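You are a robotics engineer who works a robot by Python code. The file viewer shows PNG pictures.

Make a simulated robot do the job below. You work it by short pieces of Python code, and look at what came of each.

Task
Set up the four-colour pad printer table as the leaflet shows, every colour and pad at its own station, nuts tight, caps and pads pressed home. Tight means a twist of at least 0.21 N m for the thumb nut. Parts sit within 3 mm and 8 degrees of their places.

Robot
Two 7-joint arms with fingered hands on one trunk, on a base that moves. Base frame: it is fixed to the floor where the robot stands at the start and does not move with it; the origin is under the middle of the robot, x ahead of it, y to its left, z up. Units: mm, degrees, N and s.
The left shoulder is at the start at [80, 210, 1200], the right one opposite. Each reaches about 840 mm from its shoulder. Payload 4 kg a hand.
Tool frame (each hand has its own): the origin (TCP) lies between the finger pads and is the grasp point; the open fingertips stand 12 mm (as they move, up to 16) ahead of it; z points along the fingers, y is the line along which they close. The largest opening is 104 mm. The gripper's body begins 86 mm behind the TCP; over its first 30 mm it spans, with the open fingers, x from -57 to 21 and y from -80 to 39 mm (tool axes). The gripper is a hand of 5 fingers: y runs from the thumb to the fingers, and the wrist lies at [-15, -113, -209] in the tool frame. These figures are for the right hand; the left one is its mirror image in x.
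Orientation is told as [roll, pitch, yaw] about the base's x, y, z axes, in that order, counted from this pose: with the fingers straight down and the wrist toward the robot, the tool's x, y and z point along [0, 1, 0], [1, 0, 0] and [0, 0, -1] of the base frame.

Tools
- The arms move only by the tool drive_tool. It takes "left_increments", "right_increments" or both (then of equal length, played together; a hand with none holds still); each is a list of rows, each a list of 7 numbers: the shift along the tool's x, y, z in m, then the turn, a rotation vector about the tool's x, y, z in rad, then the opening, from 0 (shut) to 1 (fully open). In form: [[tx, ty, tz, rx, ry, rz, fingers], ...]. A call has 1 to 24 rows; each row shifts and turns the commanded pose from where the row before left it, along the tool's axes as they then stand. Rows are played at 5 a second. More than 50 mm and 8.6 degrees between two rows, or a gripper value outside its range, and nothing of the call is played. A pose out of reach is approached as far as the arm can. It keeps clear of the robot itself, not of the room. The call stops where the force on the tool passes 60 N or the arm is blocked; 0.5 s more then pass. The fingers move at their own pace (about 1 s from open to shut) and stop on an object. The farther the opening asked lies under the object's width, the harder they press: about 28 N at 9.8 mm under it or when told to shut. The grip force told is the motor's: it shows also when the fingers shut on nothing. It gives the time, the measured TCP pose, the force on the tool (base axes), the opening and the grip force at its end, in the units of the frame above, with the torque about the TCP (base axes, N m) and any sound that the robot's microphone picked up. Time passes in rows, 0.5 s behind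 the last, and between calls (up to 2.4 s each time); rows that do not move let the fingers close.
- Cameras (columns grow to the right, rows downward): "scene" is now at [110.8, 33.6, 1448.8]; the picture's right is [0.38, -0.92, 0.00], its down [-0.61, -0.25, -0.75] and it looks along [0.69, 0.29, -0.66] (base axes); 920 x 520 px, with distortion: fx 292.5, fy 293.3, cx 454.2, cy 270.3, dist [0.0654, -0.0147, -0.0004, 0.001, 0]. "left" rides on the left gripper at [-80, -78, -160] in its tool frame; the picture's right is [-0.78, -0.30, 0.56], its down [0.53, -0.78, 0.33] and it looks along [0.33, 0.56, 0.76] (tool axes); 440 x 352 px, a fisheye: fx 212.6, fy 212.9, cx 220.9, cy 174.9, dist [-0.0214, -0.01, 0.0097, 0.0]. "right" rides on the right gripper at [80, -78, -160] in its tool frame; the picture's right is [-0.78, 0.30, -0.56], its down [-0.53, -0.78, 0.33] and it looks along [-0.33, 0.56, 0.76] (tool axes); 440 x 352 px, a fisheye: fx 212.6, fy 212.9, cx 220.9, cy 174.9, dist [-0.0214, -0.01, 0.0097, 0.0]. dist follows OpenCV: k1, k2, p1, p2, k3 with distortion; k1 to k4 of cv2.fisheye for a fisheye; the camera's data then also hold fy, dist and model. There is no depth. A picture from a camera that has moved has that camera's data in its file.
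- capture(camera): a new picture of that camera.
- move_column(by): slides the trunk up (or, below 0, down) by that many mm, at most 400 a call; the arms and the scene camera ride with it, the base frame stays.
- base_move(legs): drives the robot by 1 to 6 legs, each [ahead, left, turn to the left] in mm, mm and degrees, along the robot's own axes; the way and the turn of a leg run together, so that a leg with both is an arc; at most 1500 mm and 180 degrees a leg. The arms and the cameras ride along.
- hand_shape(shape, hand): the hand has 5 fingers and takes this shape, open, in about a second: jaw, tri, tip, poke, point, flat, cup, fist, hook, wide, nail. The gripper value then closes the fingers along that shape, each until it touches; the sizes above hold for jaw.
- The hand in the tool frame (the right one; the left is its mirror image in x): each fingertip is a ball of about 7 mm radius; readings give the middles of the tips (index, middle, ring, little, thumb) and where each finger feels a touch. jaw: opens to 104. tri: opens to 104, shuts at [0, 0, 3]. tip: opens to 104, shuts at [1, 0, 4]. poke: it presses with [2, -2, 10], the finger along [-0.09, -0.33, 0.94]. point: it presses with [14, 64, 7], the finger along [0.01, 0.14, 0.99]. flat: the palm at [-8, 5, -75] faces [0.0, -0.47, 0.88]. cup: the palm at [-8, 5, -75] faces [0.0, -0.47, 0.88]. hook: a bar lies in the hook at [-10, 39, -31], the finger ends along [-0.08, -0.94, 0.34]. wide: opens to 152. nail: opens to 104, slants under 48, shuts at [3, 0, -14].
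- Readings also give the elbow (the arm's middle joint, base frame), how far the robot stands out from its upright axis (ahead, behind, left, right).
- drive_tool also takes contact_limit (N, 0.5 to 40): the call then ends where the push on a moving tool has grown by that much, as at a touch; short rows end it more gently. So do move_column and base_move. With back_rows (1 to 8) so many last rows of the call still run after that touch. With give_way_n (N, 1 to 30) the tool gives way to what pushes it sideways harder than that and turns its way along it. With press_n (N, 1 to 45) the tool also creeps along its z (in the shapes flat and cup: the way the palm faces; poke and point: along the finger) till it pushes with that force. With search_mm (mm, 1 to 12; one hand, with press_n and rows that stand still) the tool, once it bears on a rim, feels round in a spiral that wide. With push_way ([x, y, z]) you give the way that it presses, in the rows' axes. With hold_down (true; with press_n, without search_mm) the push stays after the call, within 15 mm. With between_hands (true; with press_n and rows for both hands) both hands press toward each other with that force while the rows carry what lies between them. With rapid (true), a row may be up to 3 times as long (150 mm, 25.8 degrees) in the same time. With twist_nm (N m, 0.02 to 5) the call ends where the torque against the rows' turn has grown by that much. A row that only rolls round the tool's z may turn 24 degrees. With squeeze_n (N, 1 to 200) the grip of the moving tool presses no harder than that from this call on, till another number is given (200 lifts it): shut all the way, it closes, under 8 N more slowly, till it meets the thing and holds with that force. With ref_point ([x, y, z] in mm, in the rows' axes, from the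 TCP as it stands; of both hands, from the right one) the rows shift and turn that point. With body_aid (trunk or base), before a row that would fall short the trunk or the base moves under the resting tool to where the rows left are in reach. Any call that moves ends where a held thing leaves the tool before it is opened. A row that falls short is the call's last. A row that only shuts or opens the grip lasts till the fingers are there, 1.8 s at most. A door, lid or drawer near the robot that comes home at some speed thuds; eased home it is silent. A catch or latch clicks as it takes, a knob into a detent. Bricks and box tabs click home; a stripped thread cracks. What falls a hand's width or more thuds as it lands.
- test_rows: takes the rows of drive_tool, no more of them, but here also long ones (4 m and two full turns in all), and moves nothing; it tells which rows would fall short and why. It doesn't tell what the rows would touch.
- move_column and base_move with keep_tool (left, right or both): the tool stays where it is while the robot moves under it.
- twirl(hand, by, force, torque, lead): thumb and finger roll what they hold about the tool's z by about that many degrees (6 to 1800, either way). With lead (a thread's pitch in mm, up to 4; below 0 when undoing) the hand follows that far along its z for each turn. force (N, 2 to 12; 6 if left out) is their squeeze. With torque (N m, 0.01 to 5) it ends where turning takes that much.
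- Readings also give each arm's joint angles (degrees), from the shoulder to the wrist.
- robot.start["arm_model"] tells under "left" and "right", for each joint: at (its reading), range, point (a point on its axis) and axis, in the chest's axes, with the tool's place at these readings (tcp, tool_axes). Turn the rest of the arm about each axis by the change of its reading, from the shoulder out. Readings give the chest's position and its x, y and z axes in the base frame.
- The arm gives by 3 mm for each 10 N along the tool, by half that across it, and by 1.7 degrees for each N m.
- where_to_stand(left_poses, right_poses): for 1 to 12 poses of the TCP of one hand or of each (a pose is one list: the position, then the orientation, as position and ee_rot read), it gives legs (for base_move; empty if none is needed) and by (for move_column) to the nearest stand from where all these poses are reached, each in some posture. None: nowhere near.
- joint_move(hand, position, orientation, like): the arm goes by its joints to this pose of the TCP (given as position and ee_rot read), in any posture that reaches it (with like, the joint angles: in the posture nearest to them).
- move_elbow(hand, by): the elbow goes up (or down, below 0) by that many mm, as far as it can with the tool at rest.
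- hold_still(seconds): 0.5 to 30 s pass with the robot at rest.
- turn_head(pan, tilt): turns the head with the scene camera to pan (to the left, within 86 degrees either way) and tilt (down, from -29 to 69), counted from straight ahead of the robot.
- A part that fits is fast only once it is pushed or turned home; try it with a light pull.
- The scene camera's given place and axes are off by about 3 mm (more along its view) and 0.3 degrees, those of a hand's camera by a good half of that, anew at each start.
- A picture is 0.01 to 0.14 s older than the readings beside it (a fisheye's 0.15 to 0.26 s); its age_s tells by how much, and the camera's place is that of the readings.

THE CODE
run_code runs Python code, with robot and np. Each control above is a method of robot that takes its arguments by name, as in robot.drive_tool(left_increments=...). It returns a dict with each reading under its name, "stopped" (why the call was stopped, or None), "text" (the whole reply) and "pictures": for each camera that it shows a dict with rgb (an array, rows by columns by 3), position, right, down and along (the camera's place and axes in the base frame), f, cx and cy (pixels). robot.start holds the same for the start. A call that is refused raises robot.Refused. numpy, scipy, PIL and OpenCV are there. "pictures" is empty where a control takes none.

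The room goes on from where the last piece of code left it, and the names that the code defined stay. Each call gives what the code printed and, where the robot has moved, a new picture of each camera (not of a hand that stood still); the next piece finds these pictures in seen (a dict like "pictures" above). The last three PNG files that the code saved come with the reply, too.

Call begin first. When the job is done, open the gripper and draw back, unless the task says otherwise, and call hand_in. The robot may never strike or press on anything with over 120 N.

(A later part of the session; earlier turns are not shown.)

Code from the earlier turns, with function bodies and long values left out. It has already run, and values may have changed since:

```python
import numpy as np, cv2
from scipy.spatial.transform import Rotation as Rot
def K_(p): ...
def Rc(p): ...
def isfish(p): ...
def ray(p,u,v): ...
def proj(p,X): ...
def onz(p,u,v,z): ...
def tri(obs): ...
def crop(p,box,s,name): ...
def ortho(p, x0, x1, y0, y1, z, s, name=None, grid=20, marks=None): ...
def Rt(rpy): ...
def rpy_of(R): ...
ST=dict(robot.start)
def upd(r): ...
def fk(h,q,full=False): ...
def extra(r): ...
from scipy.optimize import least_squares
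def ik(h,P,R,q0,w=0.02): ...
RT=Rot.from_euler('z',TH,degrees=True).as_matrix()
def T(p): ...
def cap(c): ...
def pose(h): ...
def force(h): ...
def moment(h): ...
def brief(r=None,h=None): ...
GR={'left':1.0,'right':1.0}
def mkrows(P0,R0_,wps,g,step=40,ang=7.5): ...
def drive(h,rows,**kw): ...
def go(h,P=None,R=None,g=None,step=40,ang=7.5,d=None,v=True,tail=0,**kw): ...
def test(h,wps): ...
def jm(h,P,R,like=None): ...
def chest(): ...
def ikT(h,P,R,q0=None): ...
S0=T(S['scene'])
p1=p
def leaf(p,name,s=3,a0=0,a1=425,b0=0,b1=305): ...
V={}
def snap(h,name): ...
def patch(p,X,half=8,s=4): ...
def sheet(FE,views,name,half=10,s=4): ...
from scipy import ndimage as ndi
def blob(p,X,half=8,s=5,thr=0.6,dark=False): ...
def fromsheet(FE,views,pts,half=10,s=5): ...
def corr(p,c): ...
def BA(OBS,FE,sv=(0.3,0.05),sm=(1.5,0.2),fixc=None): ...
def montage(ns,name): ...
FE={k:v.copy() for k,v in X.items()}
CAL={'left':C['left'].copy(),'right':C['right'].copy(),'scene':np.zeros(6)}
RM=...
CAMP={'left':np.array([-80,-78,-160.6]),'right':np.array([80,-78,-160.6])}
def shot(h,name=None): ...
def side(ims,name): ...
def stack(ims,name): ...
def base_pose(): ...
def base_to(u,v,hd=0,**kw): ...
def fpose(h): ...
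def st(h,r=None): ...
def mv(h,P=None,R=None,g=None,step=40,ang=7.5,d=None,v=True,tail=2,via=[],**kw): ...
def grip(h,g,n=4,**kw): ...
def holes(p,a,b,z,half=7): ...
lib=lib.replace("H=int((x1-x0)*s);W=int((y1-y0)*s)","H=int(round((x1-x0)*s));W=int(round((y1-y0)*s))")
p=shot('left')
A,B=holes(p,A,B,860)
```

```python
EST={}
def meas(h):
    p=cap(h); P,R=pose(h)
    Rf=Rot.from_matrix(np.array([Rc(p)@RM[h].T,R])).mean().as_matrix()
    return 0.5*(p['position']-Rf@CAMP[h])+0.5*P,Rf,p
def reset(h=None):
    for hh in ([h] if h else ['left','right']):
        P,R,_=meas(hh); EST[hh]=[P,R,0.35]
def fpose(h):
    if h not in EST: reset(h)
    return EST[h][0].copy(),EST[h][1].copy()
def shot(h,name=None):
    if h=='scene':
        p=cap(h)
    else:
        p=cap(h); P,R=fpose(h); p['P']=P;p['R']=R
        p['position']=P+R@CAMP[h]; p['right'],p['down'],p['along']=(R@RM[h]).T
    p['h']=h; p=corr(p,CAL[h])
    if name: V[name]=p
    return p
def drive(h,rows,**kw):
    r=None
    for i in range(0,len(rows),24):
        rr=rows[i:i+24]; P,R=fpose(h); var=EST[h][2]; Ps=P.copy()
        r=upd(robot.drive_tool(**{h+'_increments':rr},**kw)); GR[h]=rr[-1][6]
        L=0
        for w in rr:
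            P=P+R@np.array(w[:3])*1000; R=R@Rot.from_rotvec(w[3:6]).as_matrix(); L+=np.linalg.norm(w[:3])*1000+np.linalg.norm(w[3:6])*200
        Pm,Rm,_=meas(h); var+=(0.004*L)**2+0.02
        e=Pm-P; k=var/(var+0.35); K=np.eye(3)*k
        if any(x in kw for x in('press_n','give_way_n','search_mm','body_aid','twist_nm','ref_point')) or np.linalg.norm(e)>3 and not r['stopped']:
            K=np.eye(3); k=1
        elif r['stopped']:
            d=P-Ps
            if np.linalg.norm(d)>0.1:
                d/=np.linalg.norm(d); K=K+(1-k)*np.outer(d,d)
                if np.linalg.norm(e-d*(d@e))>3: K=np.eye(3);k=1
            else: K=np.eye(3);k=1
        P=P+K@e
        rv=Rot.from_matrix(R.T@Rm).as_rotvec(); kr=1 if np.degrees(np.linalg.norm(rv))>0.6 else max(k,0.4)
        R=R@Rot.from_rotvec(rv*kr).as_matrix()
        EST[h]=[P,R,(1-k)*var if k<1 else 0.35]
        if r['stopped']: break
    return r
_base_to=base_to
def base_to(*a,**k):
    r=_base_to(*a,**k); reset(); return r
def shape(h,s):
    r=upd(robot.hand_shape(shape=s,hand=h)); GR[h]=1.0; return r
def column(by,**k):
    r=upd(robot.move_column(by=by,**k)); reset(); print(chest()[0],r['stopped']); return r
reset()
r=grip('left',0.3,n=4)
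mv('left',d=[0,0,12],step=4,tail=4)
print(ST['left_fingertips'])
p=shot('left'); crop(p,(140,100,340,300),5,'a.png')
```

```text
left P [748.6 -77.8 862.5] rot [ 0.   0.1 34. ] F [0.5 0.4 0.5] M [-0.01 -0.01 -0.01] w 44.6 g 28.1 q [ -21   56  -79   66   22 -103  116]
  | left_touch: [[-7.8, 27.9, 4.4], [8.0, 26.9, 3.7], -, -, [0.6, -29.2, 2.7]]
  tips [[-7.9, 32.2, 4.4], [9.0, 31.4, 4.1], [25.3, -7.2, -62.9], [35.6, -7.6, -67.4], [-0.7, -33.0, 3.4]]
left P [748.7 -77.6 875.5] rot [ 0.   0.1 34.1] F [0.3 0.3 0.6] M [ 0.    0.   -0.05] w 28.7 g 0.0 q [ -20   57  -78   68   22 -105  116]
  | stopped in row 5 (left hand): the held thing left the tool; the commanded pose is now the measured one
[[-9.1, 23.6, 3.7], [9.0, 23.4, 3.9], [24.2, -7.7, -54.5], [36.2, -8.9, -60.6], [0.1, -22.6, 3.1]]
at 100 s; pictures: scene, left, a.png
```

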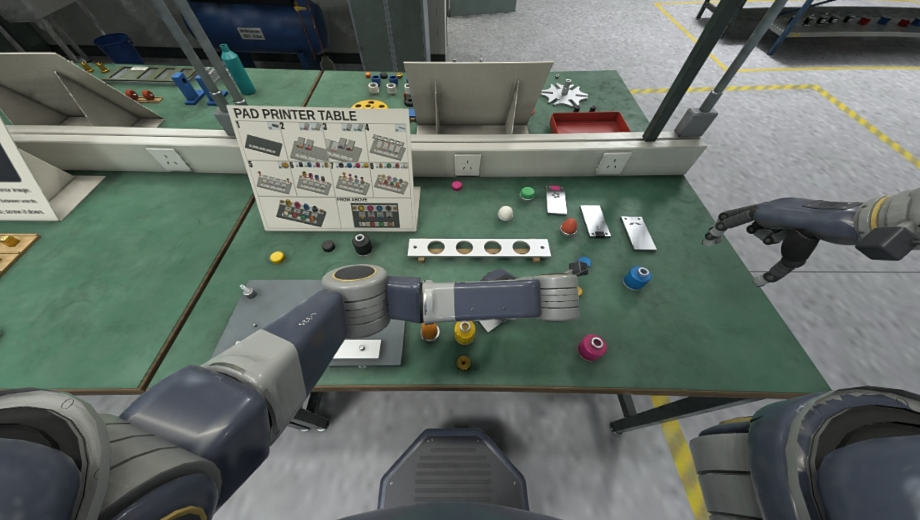

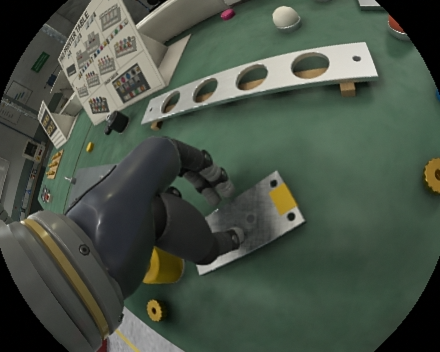

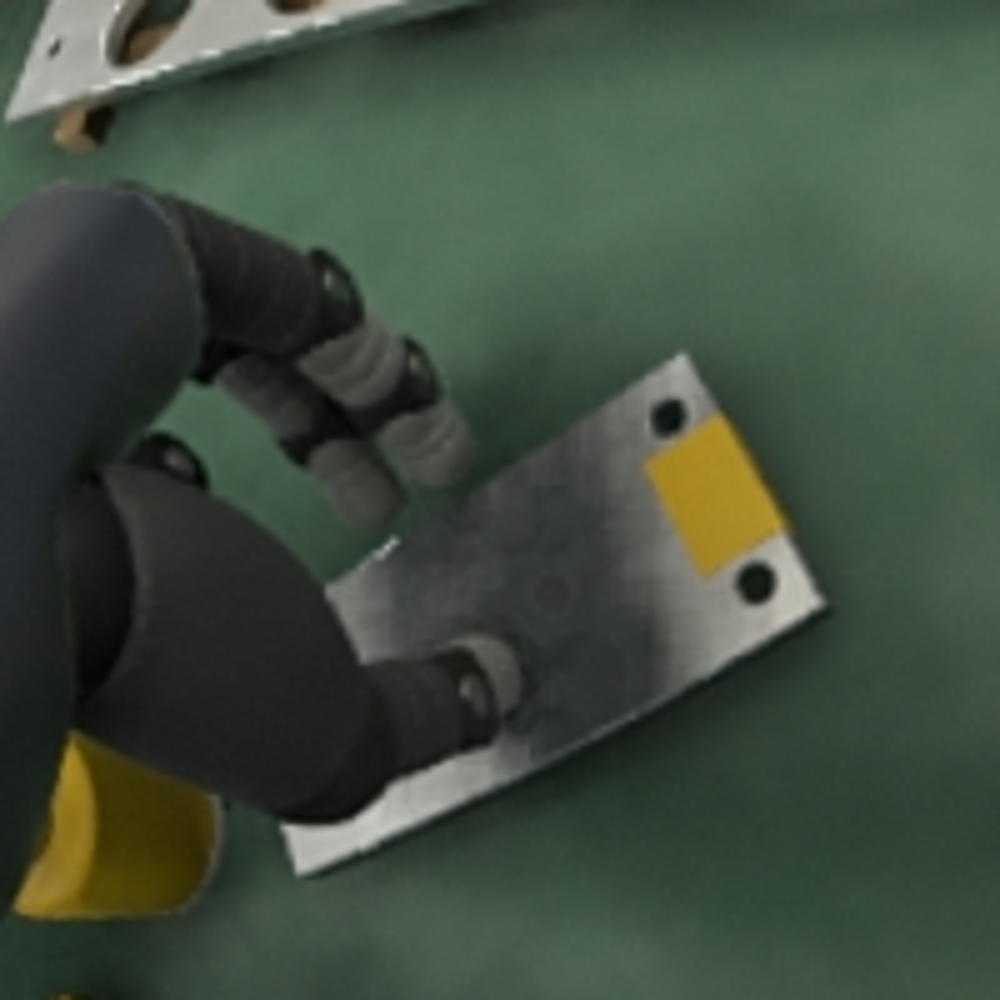

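```python
p=shot('left'); A,B=holes(p,(791.5,-107.4),(761.5,-127.6),860)
def touchz(h,dz=15,lim=2.0,step=1):
    r=mv(h,d=[0,0,-dz],step=step,contact_limit=lim,tail=0)
    print('  ',r[h+'_fingertips'])
    return r
touchz('left',10,2.5)
mv('left',d=[0,0,10],v=False)
mv('left',d=[58,39,0],v=False)
touchz('left',25,2.5)
mv('left',d=[0,0,25],v=False)
```

```text
holes [789.5 -99.5 860. ] [ 754.3 -133.7  860. ] sep 49.1 mid [ 771.9 -116.6  860. ] ang 44.0
left P [748.6 -77.7 872.2] rot [ 0.   0.1 34.1] F [-0.7 -0.2 -0.9] M [-0.01 -0.06 -0.02] w 30.9 g 0.1 q [ -20   57  -78   68   22 -104  116]
  | stopped in row 6 (left hand): the force on the tool changed by as much as was asked; the commanded pose now lies on the row's line, as far along as the tool got
   [[-9.1, 23.6, 3.7], [9.0, 23.4, 3.9], [24.2, -7.7, -54.5], [36.2, -8.9, -60.6], [0.1, -22.6, 3.1]]
left P [807.4 -38.8 862.1] rot [ 0.1  0.1 34.1] F [-0.3  0.3  0.8] M [-0.   -0.01  0.  ] w 31.2 g 0.0 q [-13  57 -80  65  21 -97 109]
  | stopped in row 23 (left hand): the force on the tool changed by as much as was asked; the commanded pose now lies on the row's line, as far along as the tool got
   [[-9.1, 23.6, 3.7], [9.0, 23.4, 3.9], [24.2, -7.7, -54.5], [36.1, -7.9, -60.8], [0.4, -24.4, 2.8]]
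at 110 s; pictures: scene, left
```

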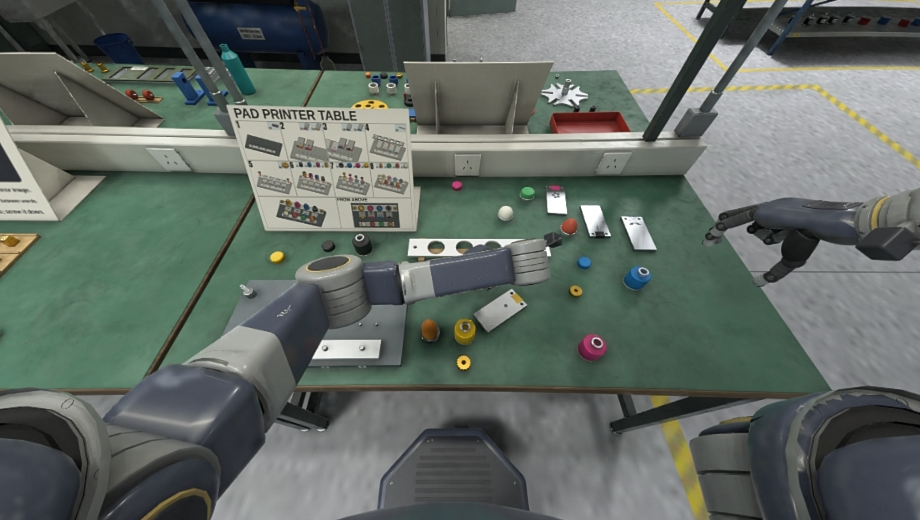

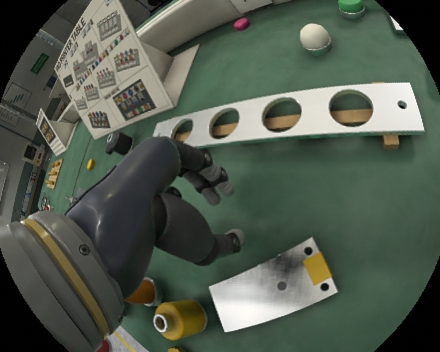

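```python
p=shot('left'); ortho(p,680,820,-160,0,860,5,'a.png',grid=10)
def darkspots(p,c,z,half=40,s=4,rmin=2.5,rmax=5):
    a=np.array(ortho(p,c[0]-half,c[0]+half,c[1]-half,c[1]+half,z,s,grid=0)).astype(float).max(2)
    g=ndi.gaussian_filter(a,3.5*s)-ndi.gaussian_filter(a,1.8*s)
    mx=(g==ndi.maximum_filter(g,5*s))&(g>4)
    L=sorted([(g[r,cc],c[0]+half-(r+.5)/s,c[1]+half-(cc+.5)/s) for r,cc in zip(*np.nonzero(mx))],reverse=True)
    return np.array(L[:6])
print(darkspots(p,(770,-120),860))
```

```text
[[  76.35  754.88 -132.88]
 [  56.94  784.62 -112.38]
 [  34.6   730.12 -118.88]
 [  28.48  748.88  -93.62]
 [  24.34  762.38 -141.38]
 [  23.25  742.88 -136.88]]
at 110 s; pictures: a.png
```

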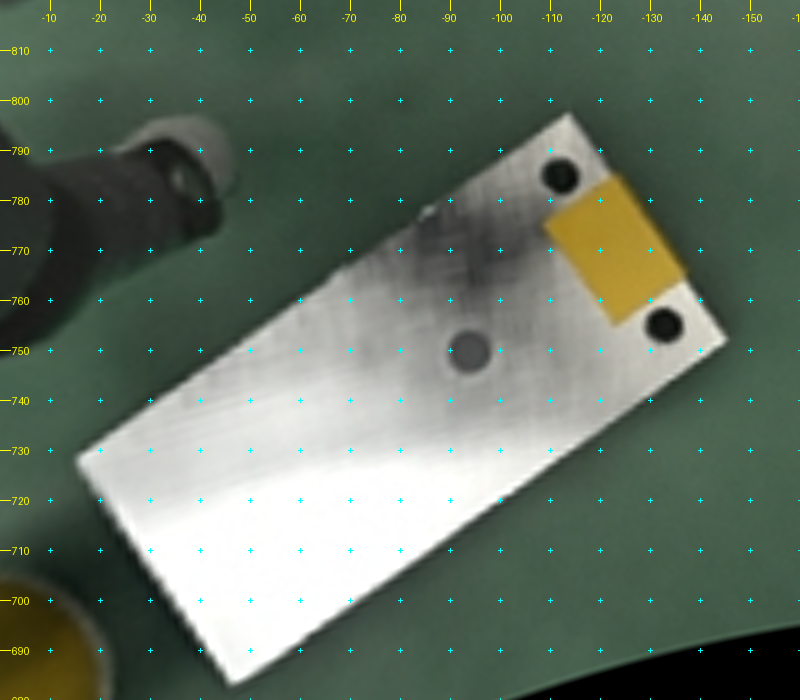

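```python
def Rtilt(yaw,t): return Rt([0,0,yaw])@Rot.from_euler('x',t,degrees=True).as_matrix()
Rg=Rtilt(34.7,-1.0); print((Rg@np.array([0,-33,0]))[2])
mv('left',[741,-80.7,890],Rg,g=0.66,tail=3)
mv('left',[741,-80.7,865],Rg,step=6,contact_limit=3)
r=drive('left',[[0,0,0,0,0,0,0.66]]*6,press_n=6); st('left',r); print(r['left_fingertips'])
```

```text
-0.575929412430356
left P [740.9 -81.4 890.5] rot [-0.  -1.  34.7] F [-0.1 -0.  -0.1] M [ 0.01  0.02 -0.01] w 68.6 g 0.1 q [ -22   58  -77   69   22 -108  117]
left P [740.9 -80.8 864.6] rot [-0.  -1.  34.6] F [ 0.1 -0.4 -0.1] M [-0.03 -0.02  0.02] w 68.6 g 0.0 q [ -22   55  -78   67   20 -105  117]
left P [741.  -81.3 861.2] rot [-0.2 -0.8 34.6] F [-0.1  0.6  4.5] M [-0.11  0.13 -0.03] w 68.2 g 0.2 q [ -22   55  -78   66   20 -104  117]
  | left_touch: [-, [13.5, 40.9, 12.1], -, -, [-3.4, -48.0, 10.6]]
[[-8.8, 41.6, 4.0], [9.2, 41.2, 4.0], [24.2, -7.7, -54.5], [35.8, -7.2, -61.2], [-0.7, -42.4, 3.0]]
at 114 s; pictures: scene, left
```

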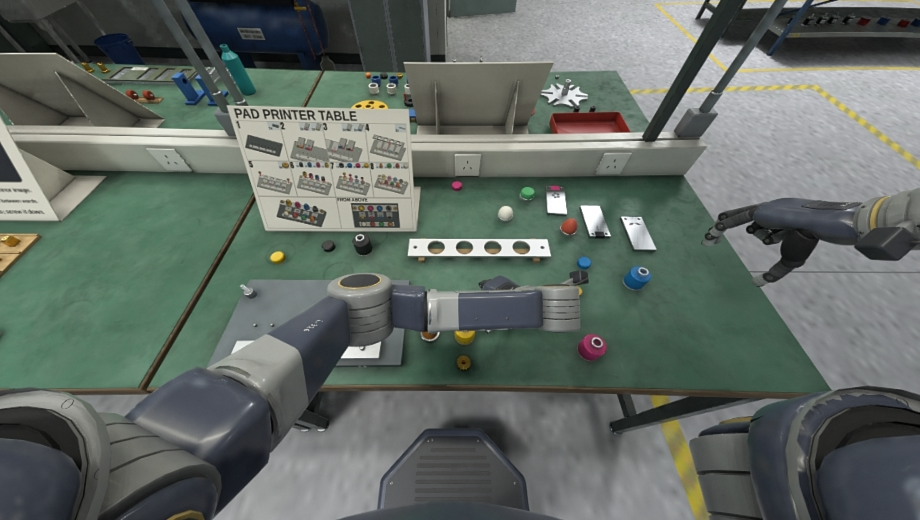

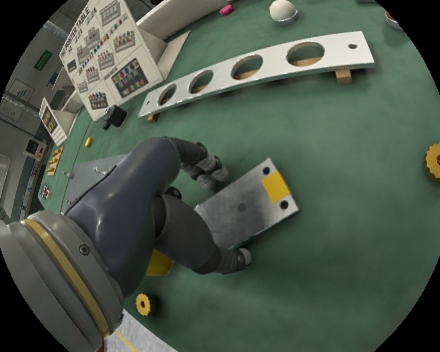

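```python
r=grip('left',0.3,n=4,squeeze_n=13,press_n=4)
r=mv('left',d=[0,0,5],step=1.5,tail=5); print(r['left_fingertips'])
r=upd(robot.hold_still(seconds=2)); st('left',r); print(r['left_fingertips'])
p=shot('left'); crop(p,(140,100,340,300),5,'a.png')
```

```text
left P [741.  -81.4 861.2] rot [-0.2 -0.5 34.6] F [-0.  -0.5  4.9] M [-0.17  0.19 -0.02] w 49.2 g 12.7 q [ -22   55  -78   66   20 -104  117]
  | left_touch: [[-8.2, 25.9, 3.5], [8.2, 25.2, 3.4], -, -, [-0.5, -33.4, 5.4]]
  tips [[-9.5, 29.9, 4.6], [8.2, 29.2, 3.8], [25.6, -6.9, -60.9], [35.7, -7.1, -66.3], [0.0, -35.8, 2.6]]
left P [740.7 -80.7 862.7] rot [-0.1 -1.  34.6] F [-0.1  0.  -5.2] M [-0.01 -0.02 -0.01] w 49.1 g 13.0 q [ -22   55  -78   67   20 -105  117]
  | left_touch: [[-9.4, 26.4, 4.6], [7.8, 25.0, 4.2], -, -, [0.2, -30.5, 2.8]]
[[-9.5, 29.9, 4.6], [8.2, 29.2, 3.8], [25.0, -4.6, -65.1], [37.3, -6.5, -69.4], [0.0, -35.8, 2.6]]
left P [740.7 -80.7 862.7] rot [-0.1 -1.  34.6] F [-0.   0.1 -5.4] M [ 0.02 -0.03 -0.02] w 49.1 g 13.7 q [ -22   55  -78   67   20 -105  117]
  | left_touch: [[-9.2, 26.1, 4.2], [7.7, 25.1, 3.8], -, -, [0.1, -30.7, 3.4]]
[[-9.5, 29.9, 4.6], [8.2, 29.2, 3.8], [25.0, -4.6, -65.1], [37.3, -6.5, -69.4], [0.0, -35.8, 2.6]]
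at 119 s; pictures: scene, left, a.png
```

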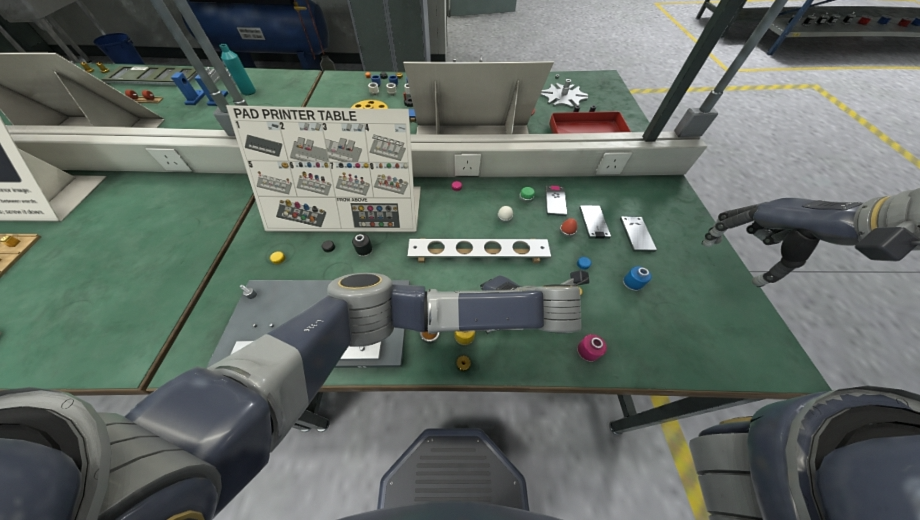

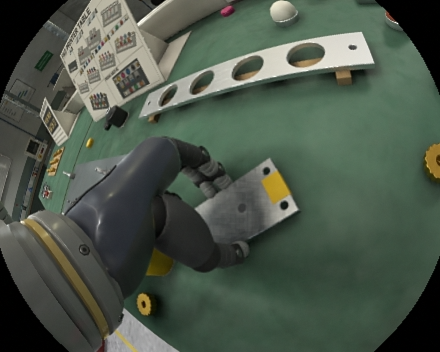

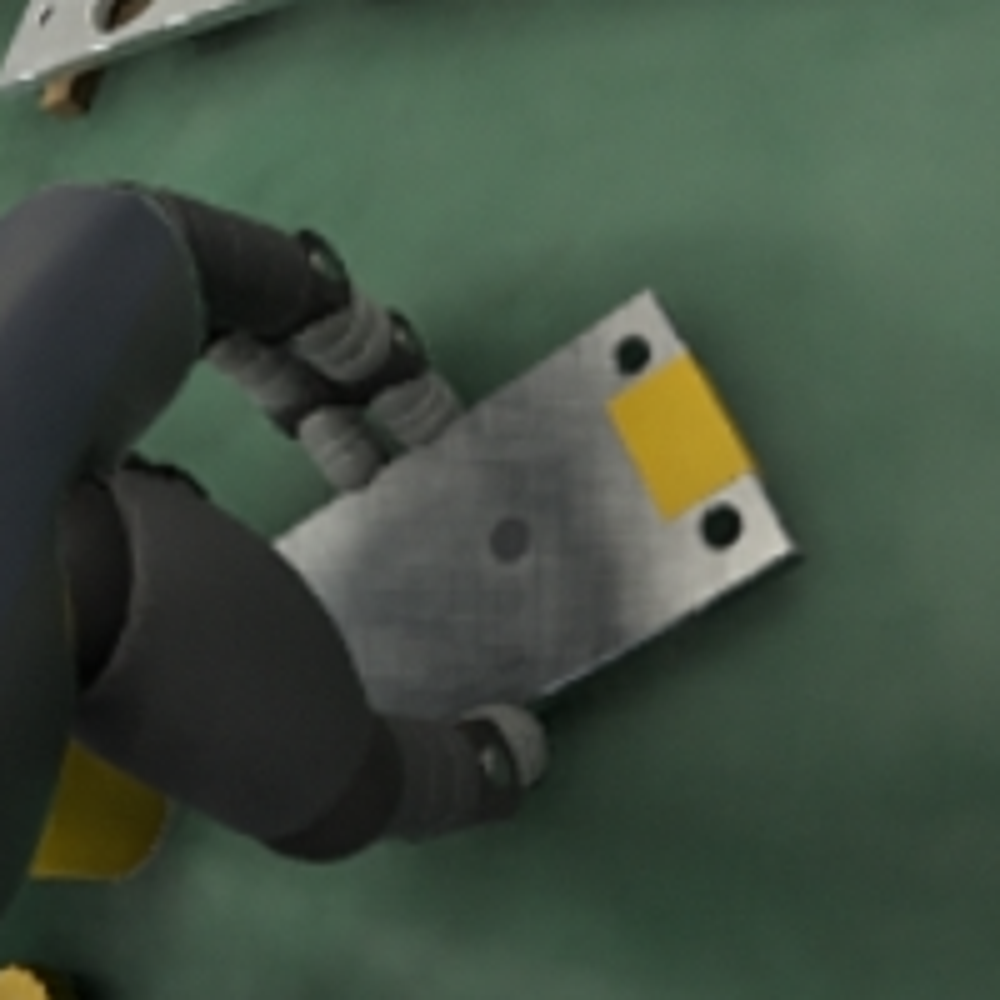

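```python
def inhand(h,guess,zt):
    # dark holes located in the tool frame on the plane z_tool=zt
    p=shot(h); P,R=p['P'],p['R']; q=dict(p)
    F=np.diag([1,-1,-1.])   # pseudo frame with z up
    q['position']=F@R.T@(p['position']-P)
    for k in('right','down','along'): q[k]=F@R.T@p[k]
    out=[]
    for g in guess:
        X=F@np.array([g[0],g[1],zt]); X=blob(q,X,half=7,dark=True,thr=.5); X=blob(q,X,half=6,dark=True,thr=.5); out.append(F@X)
    A,B=out; print('inhand',A.round(2),B.round(2),'sep %.2f'%np.linalg.norm(A-B)); return A,B
G=[(-51,15.5),(-51,-20.5)]
inhand('left',G,1.3)
r=mv('left',d=[0,0,5],step=2.5,tail=3); inhand('left',G,1.3)
r=upd(robot.hold_still(seconds=5)); inhand('left',G,1.3)
r=mv('left',d=[25,-10,0],step=15,tail=3); inhand('left',G,1.3)
r=mv('left',d=[0,0,8],step=8,tail=3); inhand('left',G,1.3)
r=mv('left',d=[0,0,-8],step=8,tail=3); inhand('left',G,1.3)
```

```text
inhand [-51.05  16.48   1.3 ] [-51.14 -19.5    1.3 ] sep 35.97
left P [742.3 -80.3 870.3] rot [-0.1 -1.  34.6] F [ 0.1 -0.1 -5.2] M [-0.01 -0.03  0.  ] w 49.1 g 13.3 q [ -22   55  -77   68   20 -106  117]
  | left_touch: [[-8.7, 26.5, 4.4], [8.1, 24.3, 3.7], -, -, [0.0, -30.2, 3.0]]
inhand [-51.04  16.51   1.3 ] [-51.19 -19.55   1.3 ] sep 36.05
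inhand [-51.29  16.6    1.3 ] [-51.55 -19.33   1.3 ] sep 35.93
left P [767.  -91.  870.7] rot [-0.1 -1.  34.6] F [ 0.1  0.1 -5.9] M [-0.   -0.01 -0.03] w 48.5 g 13.3 q [ -24   57  -75   61   20 -102  114]
  | left_touch: [[-10.1, 25.3, 4.2], [9.2, 26.3, 4.2], -, -, [0.1, -30.1, 2.7]]
inhand [-51.25  16.58   1.3 ] [-51.61 -19.28   1.3 ] sep 35.86
left P [767.  -90.8 878.7] rot [-0.1 -1.  34.6] F [-0.1 -0.1 -5.2] M [ 0.01 -0.01  0.01] w 48.5 g 12.8 q [ -24   58  -75   62   21 -103  114]
  | left_touch: [[-9.8, 26.3, 5.3], [9.0, 25.5, 3.7], -, -, [0.4, -30.7, 2.5]]
inhand [-51.23  16.67   1.3 ] [-51.5  -19.09   1.3 ] sep 35.76
left P [766.4 -90.5 870.7] rot [-0.1 -1.  34.6] F [ 0.2 -0.1 -5.9] M [ 0.    0.01 -0.01] w 48.7 g 13.2 q [ -24   57  -75   61   20 -102  114]
  | left_touch: [[-8.6, 26.3, 3.9], [8.6, 25.9, 4.4], -, -, [0.6, -30.2, 1.7]]
inhand [-50.52  17.12   1.3 ] [-51.52 -18.9    1.3 ] sep 36.03
at 128 s; pictures: scene, left
```

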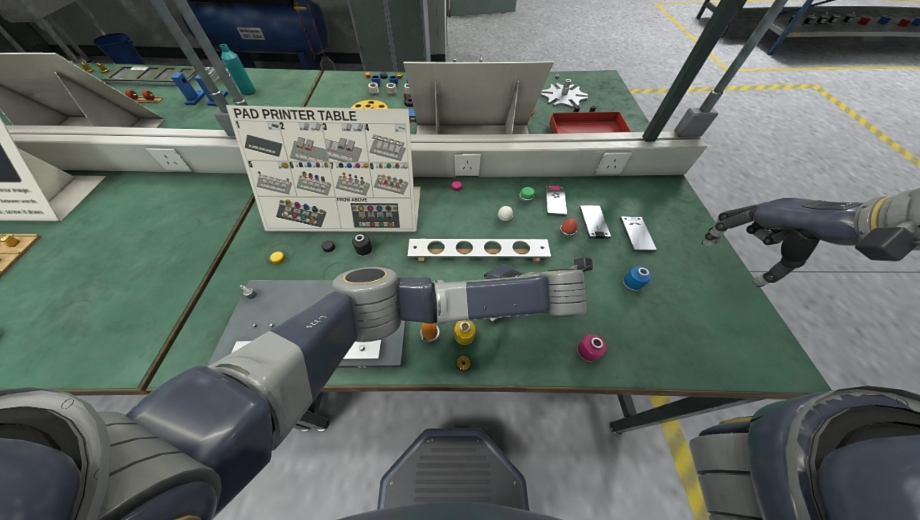

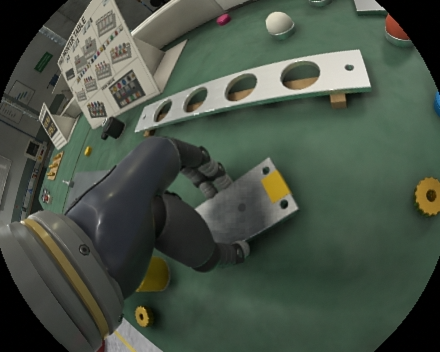

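```python
ST_V=[446.6,370.6,294.6,218.5]; PIN_U=695.4
r=mv('left',[752,400,930],Rtilt(-70,-1),step=22,ang=5,via=[([790,-70,880],Rtilt(15,-1)),([795,30,930],Rtilt(0,-1)),([775,250,930],Rtilt(-20,-1))],tail=0)
if not r['stopped']:
    r=mv('left',[746.5,444.5,905],Rtilt(-90,-1),step=12,ang=5,via=[([747,435,925],Rtilt(-90,-1))],tail=3)
    inhand('left',G,1.3)
p=shot('left'); crop(p,(0,0,440,352),3,'a.png')
```

```text
left P [750.2 399.8 929.1] rot [  0.2  -1.1 -70. ] F [ 0.4 -0.4 -5.8] M [-0.   -0.01  0.01] w 48.1 g 13.2 q [ 80  76 -99  78 117 -69 -82]
  | left_touch: [[-9.5, 26.1, 3.3], [9.4, 26.2, 3.7], -, -, [0.1, -30.1, 3.0]]
left P [745.5 444.6 905.6] rot [ -0.5  -0.8 -89.6] F [ 0.1  0.1 -5.7] M [0.05 0.01 0.  ] w 48.1 g 13.7 q [  71   75  -98   58  119  -86 -107]
  | left_touch: [[-8.8, 25.5, 4.3], [9.0, 25.0, 4.0], -, -, [-0.3, -30.7, 4.4]]
inhand [-50.63  15.96   1.3 ] [-50.89 -19.99   1.3 ] sep 35.95
at 138 s; pictures: scene, left, a.png
```

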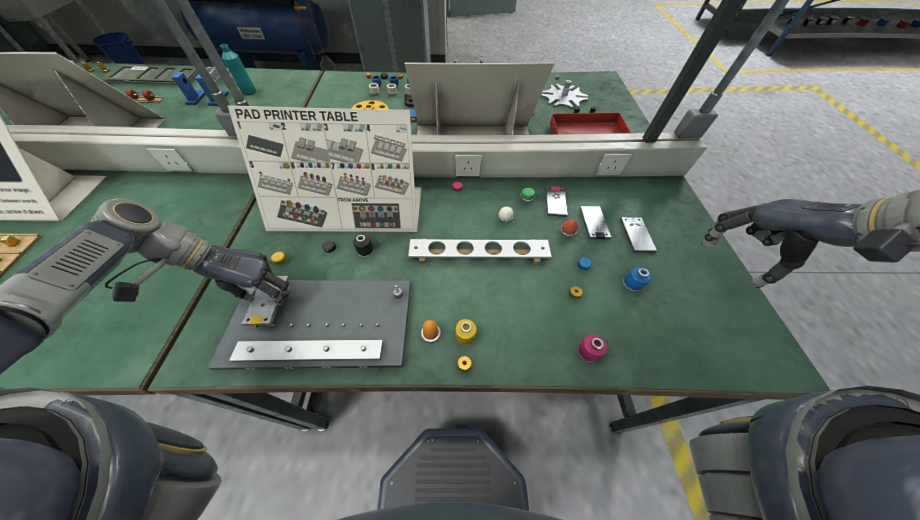

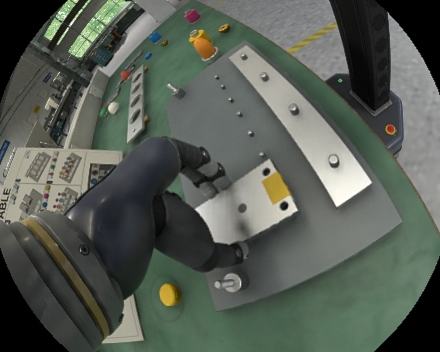

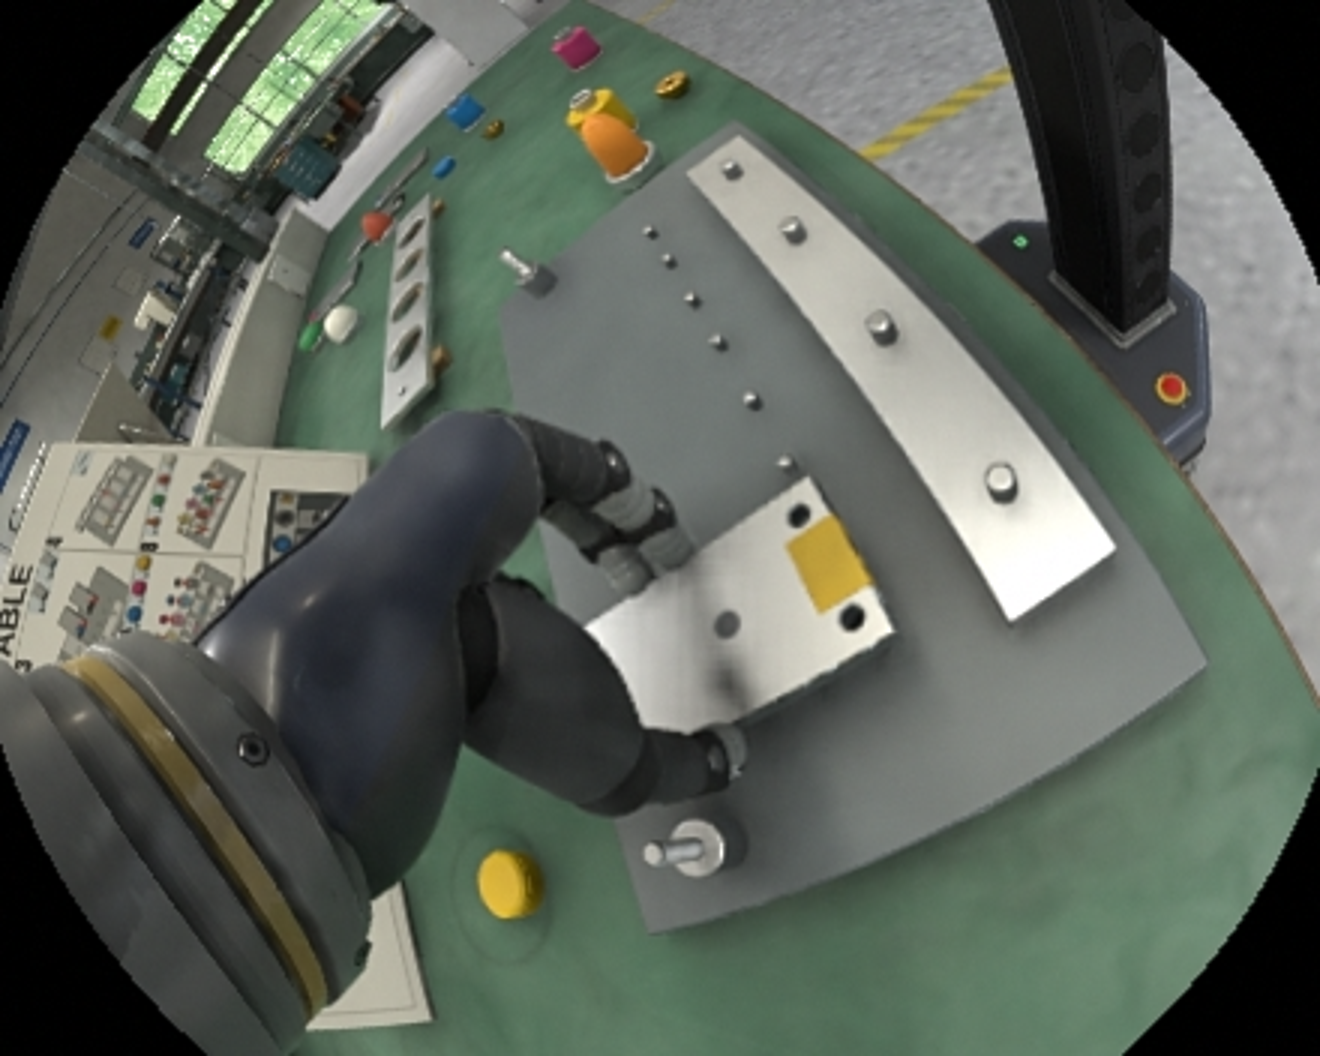

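```python
def locate(h,keys,v=True,sp=0.7,sr=0.2,extra_obs=[]):
    p=shot(h); obs=[]
    for k in keys:
        X=blob(p,FE[k],half=7); obs.append((FE[k],proj(p,X)[0]))
    obs+=extra_obs
    P,R=p['P'],p['R']
    def cam(x):
        q=dict(p); dR=Rot.from_rotvec(np.radians(x[3:])).as_matrix()
        q['position']=P+x[:3]+dR@(p['position']-P)
        for k in('right','down','along'): q[k]=dR@p[k]
        return q,dR
    def f(x):
        q,_=cam(x); return np.r_[np.concatenate([(proj(q,X)[0]-uv)/0.25 for X,uv in obs]),x[:3]/sp,x[3:]/sr]
    s=least_squares(f,np.zeros(6),loss='soft_l1'); x=s.x
    EST[h]=[P+x[:3],cam(x)[1]@R,0.05]
    if v: print('locate',x.round(2),'res',(s.fun[:-6]*.25).round(1))
def plate_goal(A,B,st_v,z,R):
    # returns TCP pose that puts holes A,B (tool frame) on the pins of a station
    d=R@(A-B); ang=np.degrees(np.arctan2(d[1],d[0])); want=90 if ang>0 else -90
    R2=Rot.from_euler('z',want-ang,degrees=True).as_matrix()@R
    m=R2@((A+B)/2); return np.array([PIN_U-m[0],st_v-m[1],z]),R2
locate('left',['pin2','pin3','pin4','pin5','pin6'])
A,B=inhand('left',G,1.3)
Pg,Rg=plate_goal(A,B,ST_V[0],889,Rtilt(-90,-1)); print(Pg,rpy_of(Rg))
mv('left',Pg,Rg,step=5,tail=3,contact_limit=2.5)
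locate('left',['pin2','pin3','pin4','pin5','pin6']); A,B=inhand('left',G,1.3)
P,R=fpose('left'); print(P+R@A,P+R@B)
```

```text
locate [-0.37  0.52 -0.36 -0.   -0.01  0.12] res [ 0.6 -0.1 -0.   0.1 -0.3  0.2  0.2 -0.3 -0.2  0.1]
inhand [-50.63  15.96   1.3 ] [-50.88 -20.     1.3 ] sep 35.96
[746.14 444.25 889.  ] [  0.   -1.  -90.4]
left P [746.4 444.2 889. ] rot [  0.1  -1.  -90.5] F [ 0.1  0.1 -5.6] M [-0.04  0.    0.03] w 48.1 g 12.7 q [  70   73  -99   56  118  -84 -110]
  | left_touch: [[-9.4, 25.9, 3.8], [9.4, 25.8, 3.9], -, -, [-0.2, -30.0, 3.9]]
locate [ 0.96  0.19  0.08 -0.05 -0.01 -0.02] res [ 0.   0.1 -0.1 -0.  -0.2  0.1  0.2 -0.  -0.  -0.1]
inhand [-50.58  15.74   1.3 ] [-50.9  -20.13   1.3 ] sep 35.87
[696.62 429.12 887.94] [696.62 464.99 887.26]
at 140 s; pictures: scene, left
```

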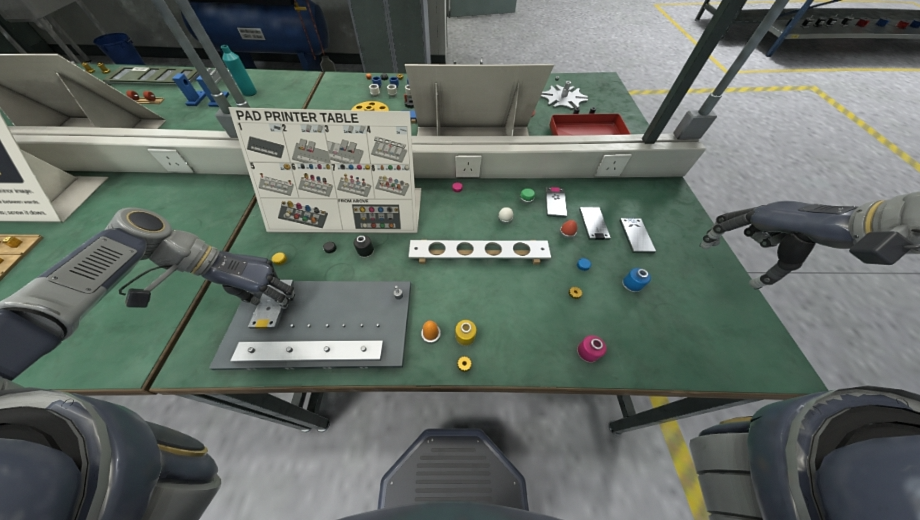

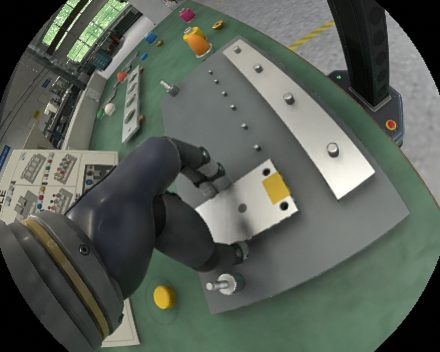

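```python
mv('left',d=[-1.1,-0.1,-1.5],tail=2)
locate('left',['pin2','pin3','pin4','pin5','pin6']); A,B=inhand('left',G,1.3)
P,R=fpose('left'); print(P+R@A,P+R@B)
mv('left',d=[0,0,-13],step=1,tail=0,contact_limit=2.5)
A,B=inhand('left',G,1.3)
p=shot('left'); crop(p,(180,120,340,280),6,'a.png')
```

```text
left P [746.  444.3 887.5] rot [  0.2  -1.1 -90.5] F [ 0.   0.4 -5.2] M [ 0.01  0.02 -0.02] w 48.1 g 13.1 q [  70   73  -99   56  118  -84 -110]
  | left_touch: [[-9.8, 26.2, 4.2], [8.8, 26.2, 4.3], -, -, [0.4, -31.0, 4.2]]
locate [ 0.16  0.78 -0.78  0.11 -0.04 -0.  ] res [ 0.1  0.1 -0.2 -0.1 -0.   0.   0.3  0.2 -0.1 -0.1]
inhand [-50.48  15.98   1.3 ] [-50.61 -19.57   1.3 ] sep 35.55
[695.57 429.55 885.44] [695.77 465.09 884.85]
left P [746.1 444.7 884.5] rot [  0.3  -1.  -90.6] F [ 0.9 -0.1 -2.8] M [ 0.04  0.04 -0.04] w 47.9 g 13.0 q [  70   73  -99   56  117  -84 -111]
  | left_touch: [[-9.0, 25.7, 4.2], [9.3, 26.5, 5.2], -, -, [1.2, -30.4, 4.2]]
  | stopped in row 5 (left hand): the force on the tool changed by as much as was asked; the commanded pose now lies on the row's line, as far along as the tool got
inhand [-50.15  17.01   1.3 ] [-49.83 -19.07   1.3 ] sep 36.08
at 142 s; pictures: scene, left, a.png
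```

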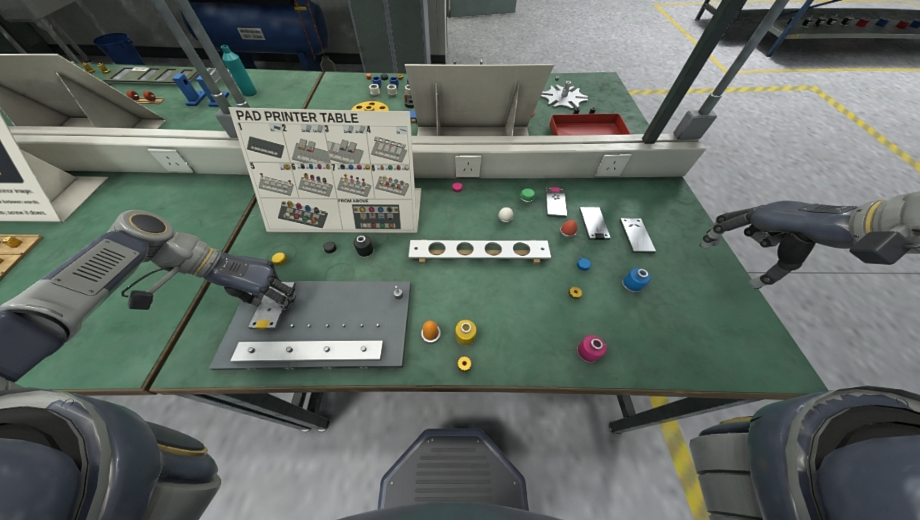

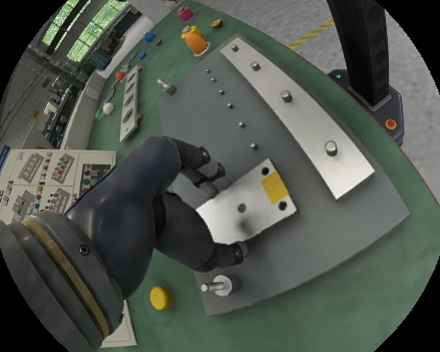

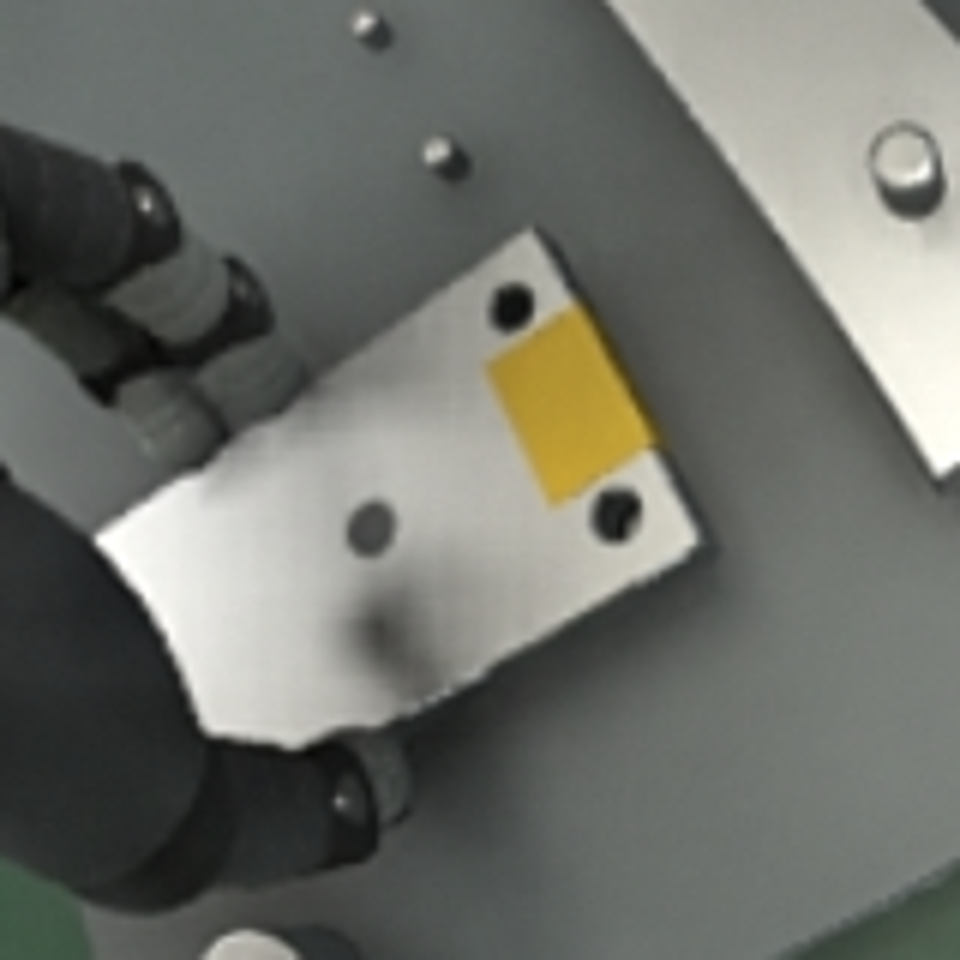

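```python
def mF(h,r): return RT.T@np.array(r.get(h+'_mean force',r[h+'_force']))
def nudge(h,d,tail=4,**kw):
    P,R=fpose(h); g=GR[h]
    rows=[[*map(float,R.T@np.array(d,float)/1000),0,0,0,g]]+[[0,0,0,0,0,0,g]]*tail
    return drive(h,rows,**kw)
off=np.zeros(2)
for t in [(0.7,0),(0.7,-0.7),(0,-0.7),(-0.7,-0.7),(-0.7,0),(-0.7,0.7),(0,0.7),(0.7,0.7)]:
    d=np.array(t)-off; off=np.array(t)
    r=nudge('left',[d[0],d[1],0]); F=mF('left',r); print(t,F.round(2),r['left_width'],end=' '); inhand('left',G,1.3)
    if F[2]<-4.6 or r['stopped']: break
```

```text
(0.7, 0) [-0.85  0.05 -3.95] 47.9 inhand [-50.32  17.21   1.3 ] [-50.12 -18.94   1.3 ] sep 36.15
(0.7, -0.7) [-0.11  0.77 -3.81] 47.9 inhand [-50.24  17.15   1.3 ] [-49.95 -19.2    1.3 ] sep 36.35
(0, -0.7) [ 0.49  0.72 -4.06] 48.2 inhand [-50.68  16.95   1.3 ] [-50.71 -19.28   1.3 ] sep 36.24
(-0.7, -0.7) [ 1.52  1.39 -3.75] 48.2 inhand [-50.42  16.77   1.3 ] [-50.21 -19.36   1.3 ] sep 36.14
(-0.7, 0) [ 1.47  0.09 -3.82] 48.2 inhand [-50.56  16.67   1.3 ] [-50.19 -19.28   1.3 ] sep 35.96
(-0.7, 0.7) [ 0.61 -0.46 -4.15] 48.3 inhand [-50.59  17.18   1.3 ] [-50.62 -18.92   1.3 ] sep 36.09
(0, 0.7) [ 0.03 -0.32 -4.02] 48.3 inhand [-50.59  17.19   1.3 ] [-50.68 -18.72   1.3 ] sep 35.91
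(0.7, 0.7) [0.7  0.01 0.88] 39.6 inhand [-52.78  13.53   1.3 ] [-52.83 -20.61   1.3 ] sep 34.14
at 151 s; pictures: scene, left
```

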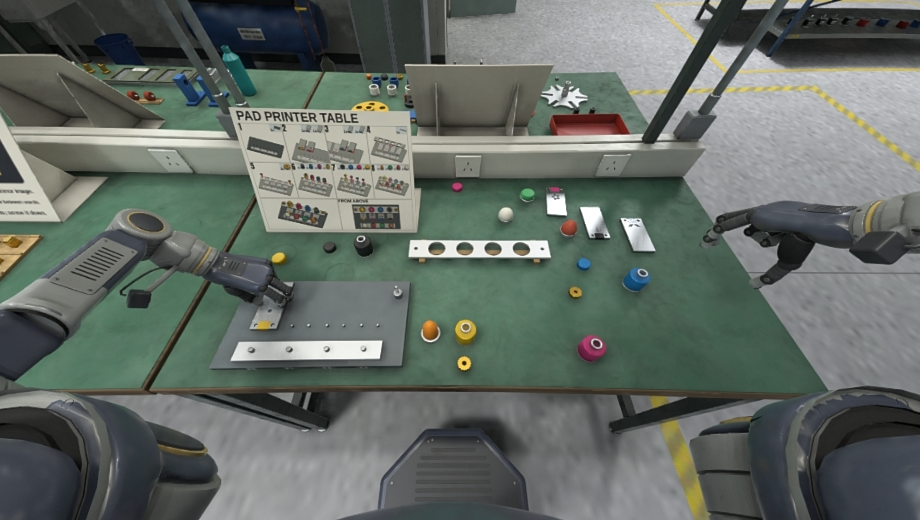

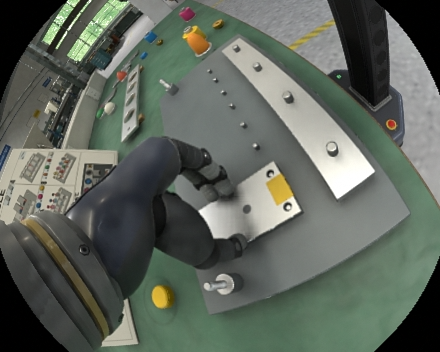

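```python
print(r['text'][-400:])
mv('left',d=[0,0,30],step=8)
mv('left',[760,440,930],[0,0,-60],g=0.7,tail=3)
p=shot('left'); ortho(p,660,830,370,530,875,6,'a.png',grid=10,marks=[FE['pin0'],FE['pin1']])
```

```text
-74.9, -27.6]
right_elbow: [474.5, -325.3, 1194.6]
left joints allow a turn about the tool's z of: [80.0, -70.0]
trunk travel left (down, up): [-638.0, 202.0]
robot x, y, heading: [286.4, 137.5, 20.5]
stands out: [493.0, 270.0, 586.0, 564.0]
chest position: [290.1, 137.7, 1261.8]
chest axes: [[0.9363, 0.3512, -0.0017], [-0.3512, 0.9363, 0.0002], [0.0017, 0.0004, 1.0]]
head pan, tilt: [-0.1, 55.1]
left P [746.3 444.8 898.6] rot [  0.3  -1.  -90.5] F [-0.2 -0.   0.1] M [0.   0.   0.02] w 29.8 g 0.1 q [  71   74  -97   56  117  -86 -109]
  | stopped in row 3 (left hand): the held thing left the tool; the commanded pose is now the measured one
left P [760.  439.5 929.6] rot [  0.1  -0.  -60. ] F [ 0.5 -0.2 -0.4] M [0.   0.01 0.01] w 72.7 g 0.0 q [ 81  76 -97  73 115 -67 -78]
at 154 s; pictures: scene, left, a.png
```

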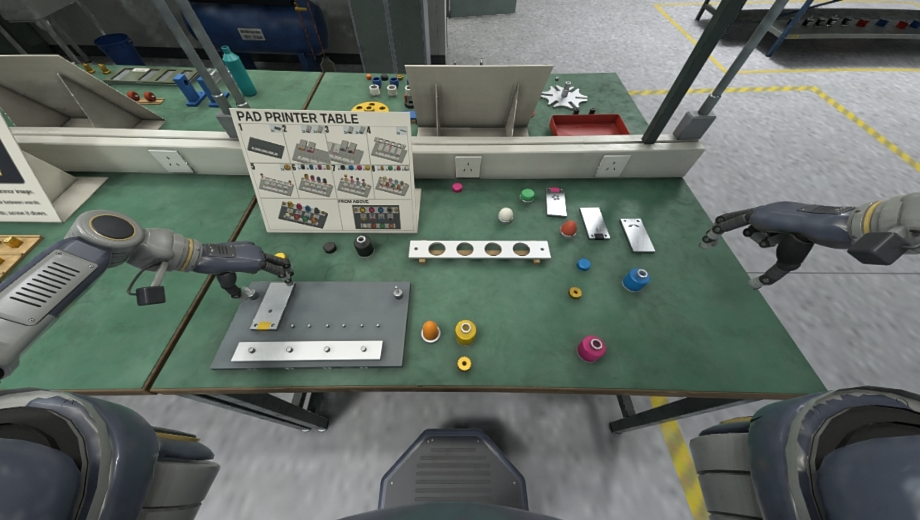

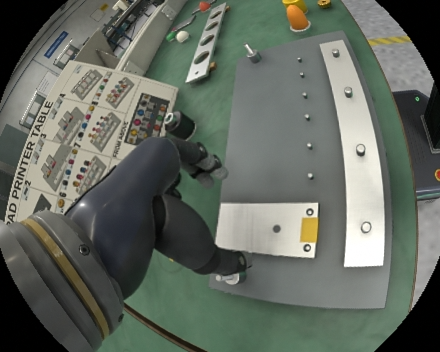

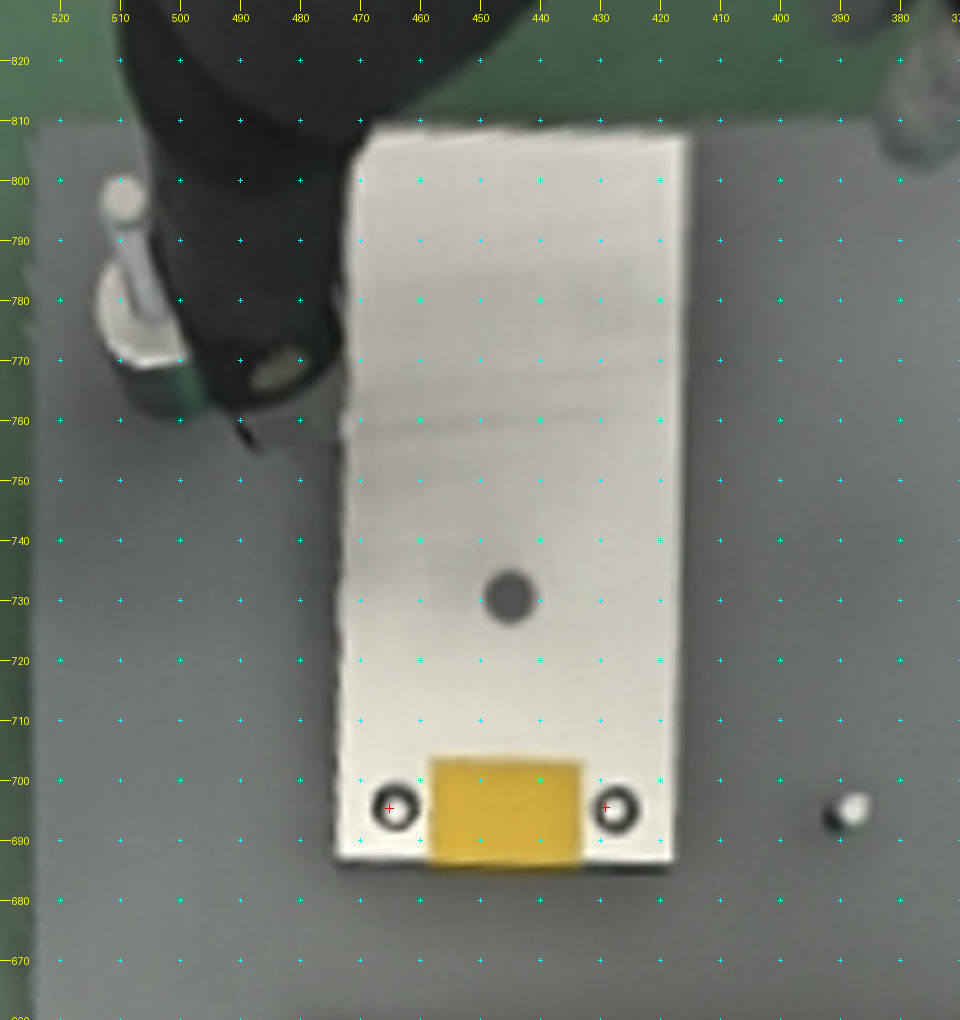

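```python
mv('left',[690,440,1090],[0,0,-15],via=[([760,440,1000],[0,0,-50])],v=False)
ps=shot('scene','s_a'); crop(ps,(230,330,800,470),2.6,'a.png')
crop(S0,(280,320,680,470),3.5,'b.png')
crop(p1,(230,370,800,470),2.6,'c.png')
```

```text
at 157 s; pictures: scene, left, a.png, b.png, c.png
```

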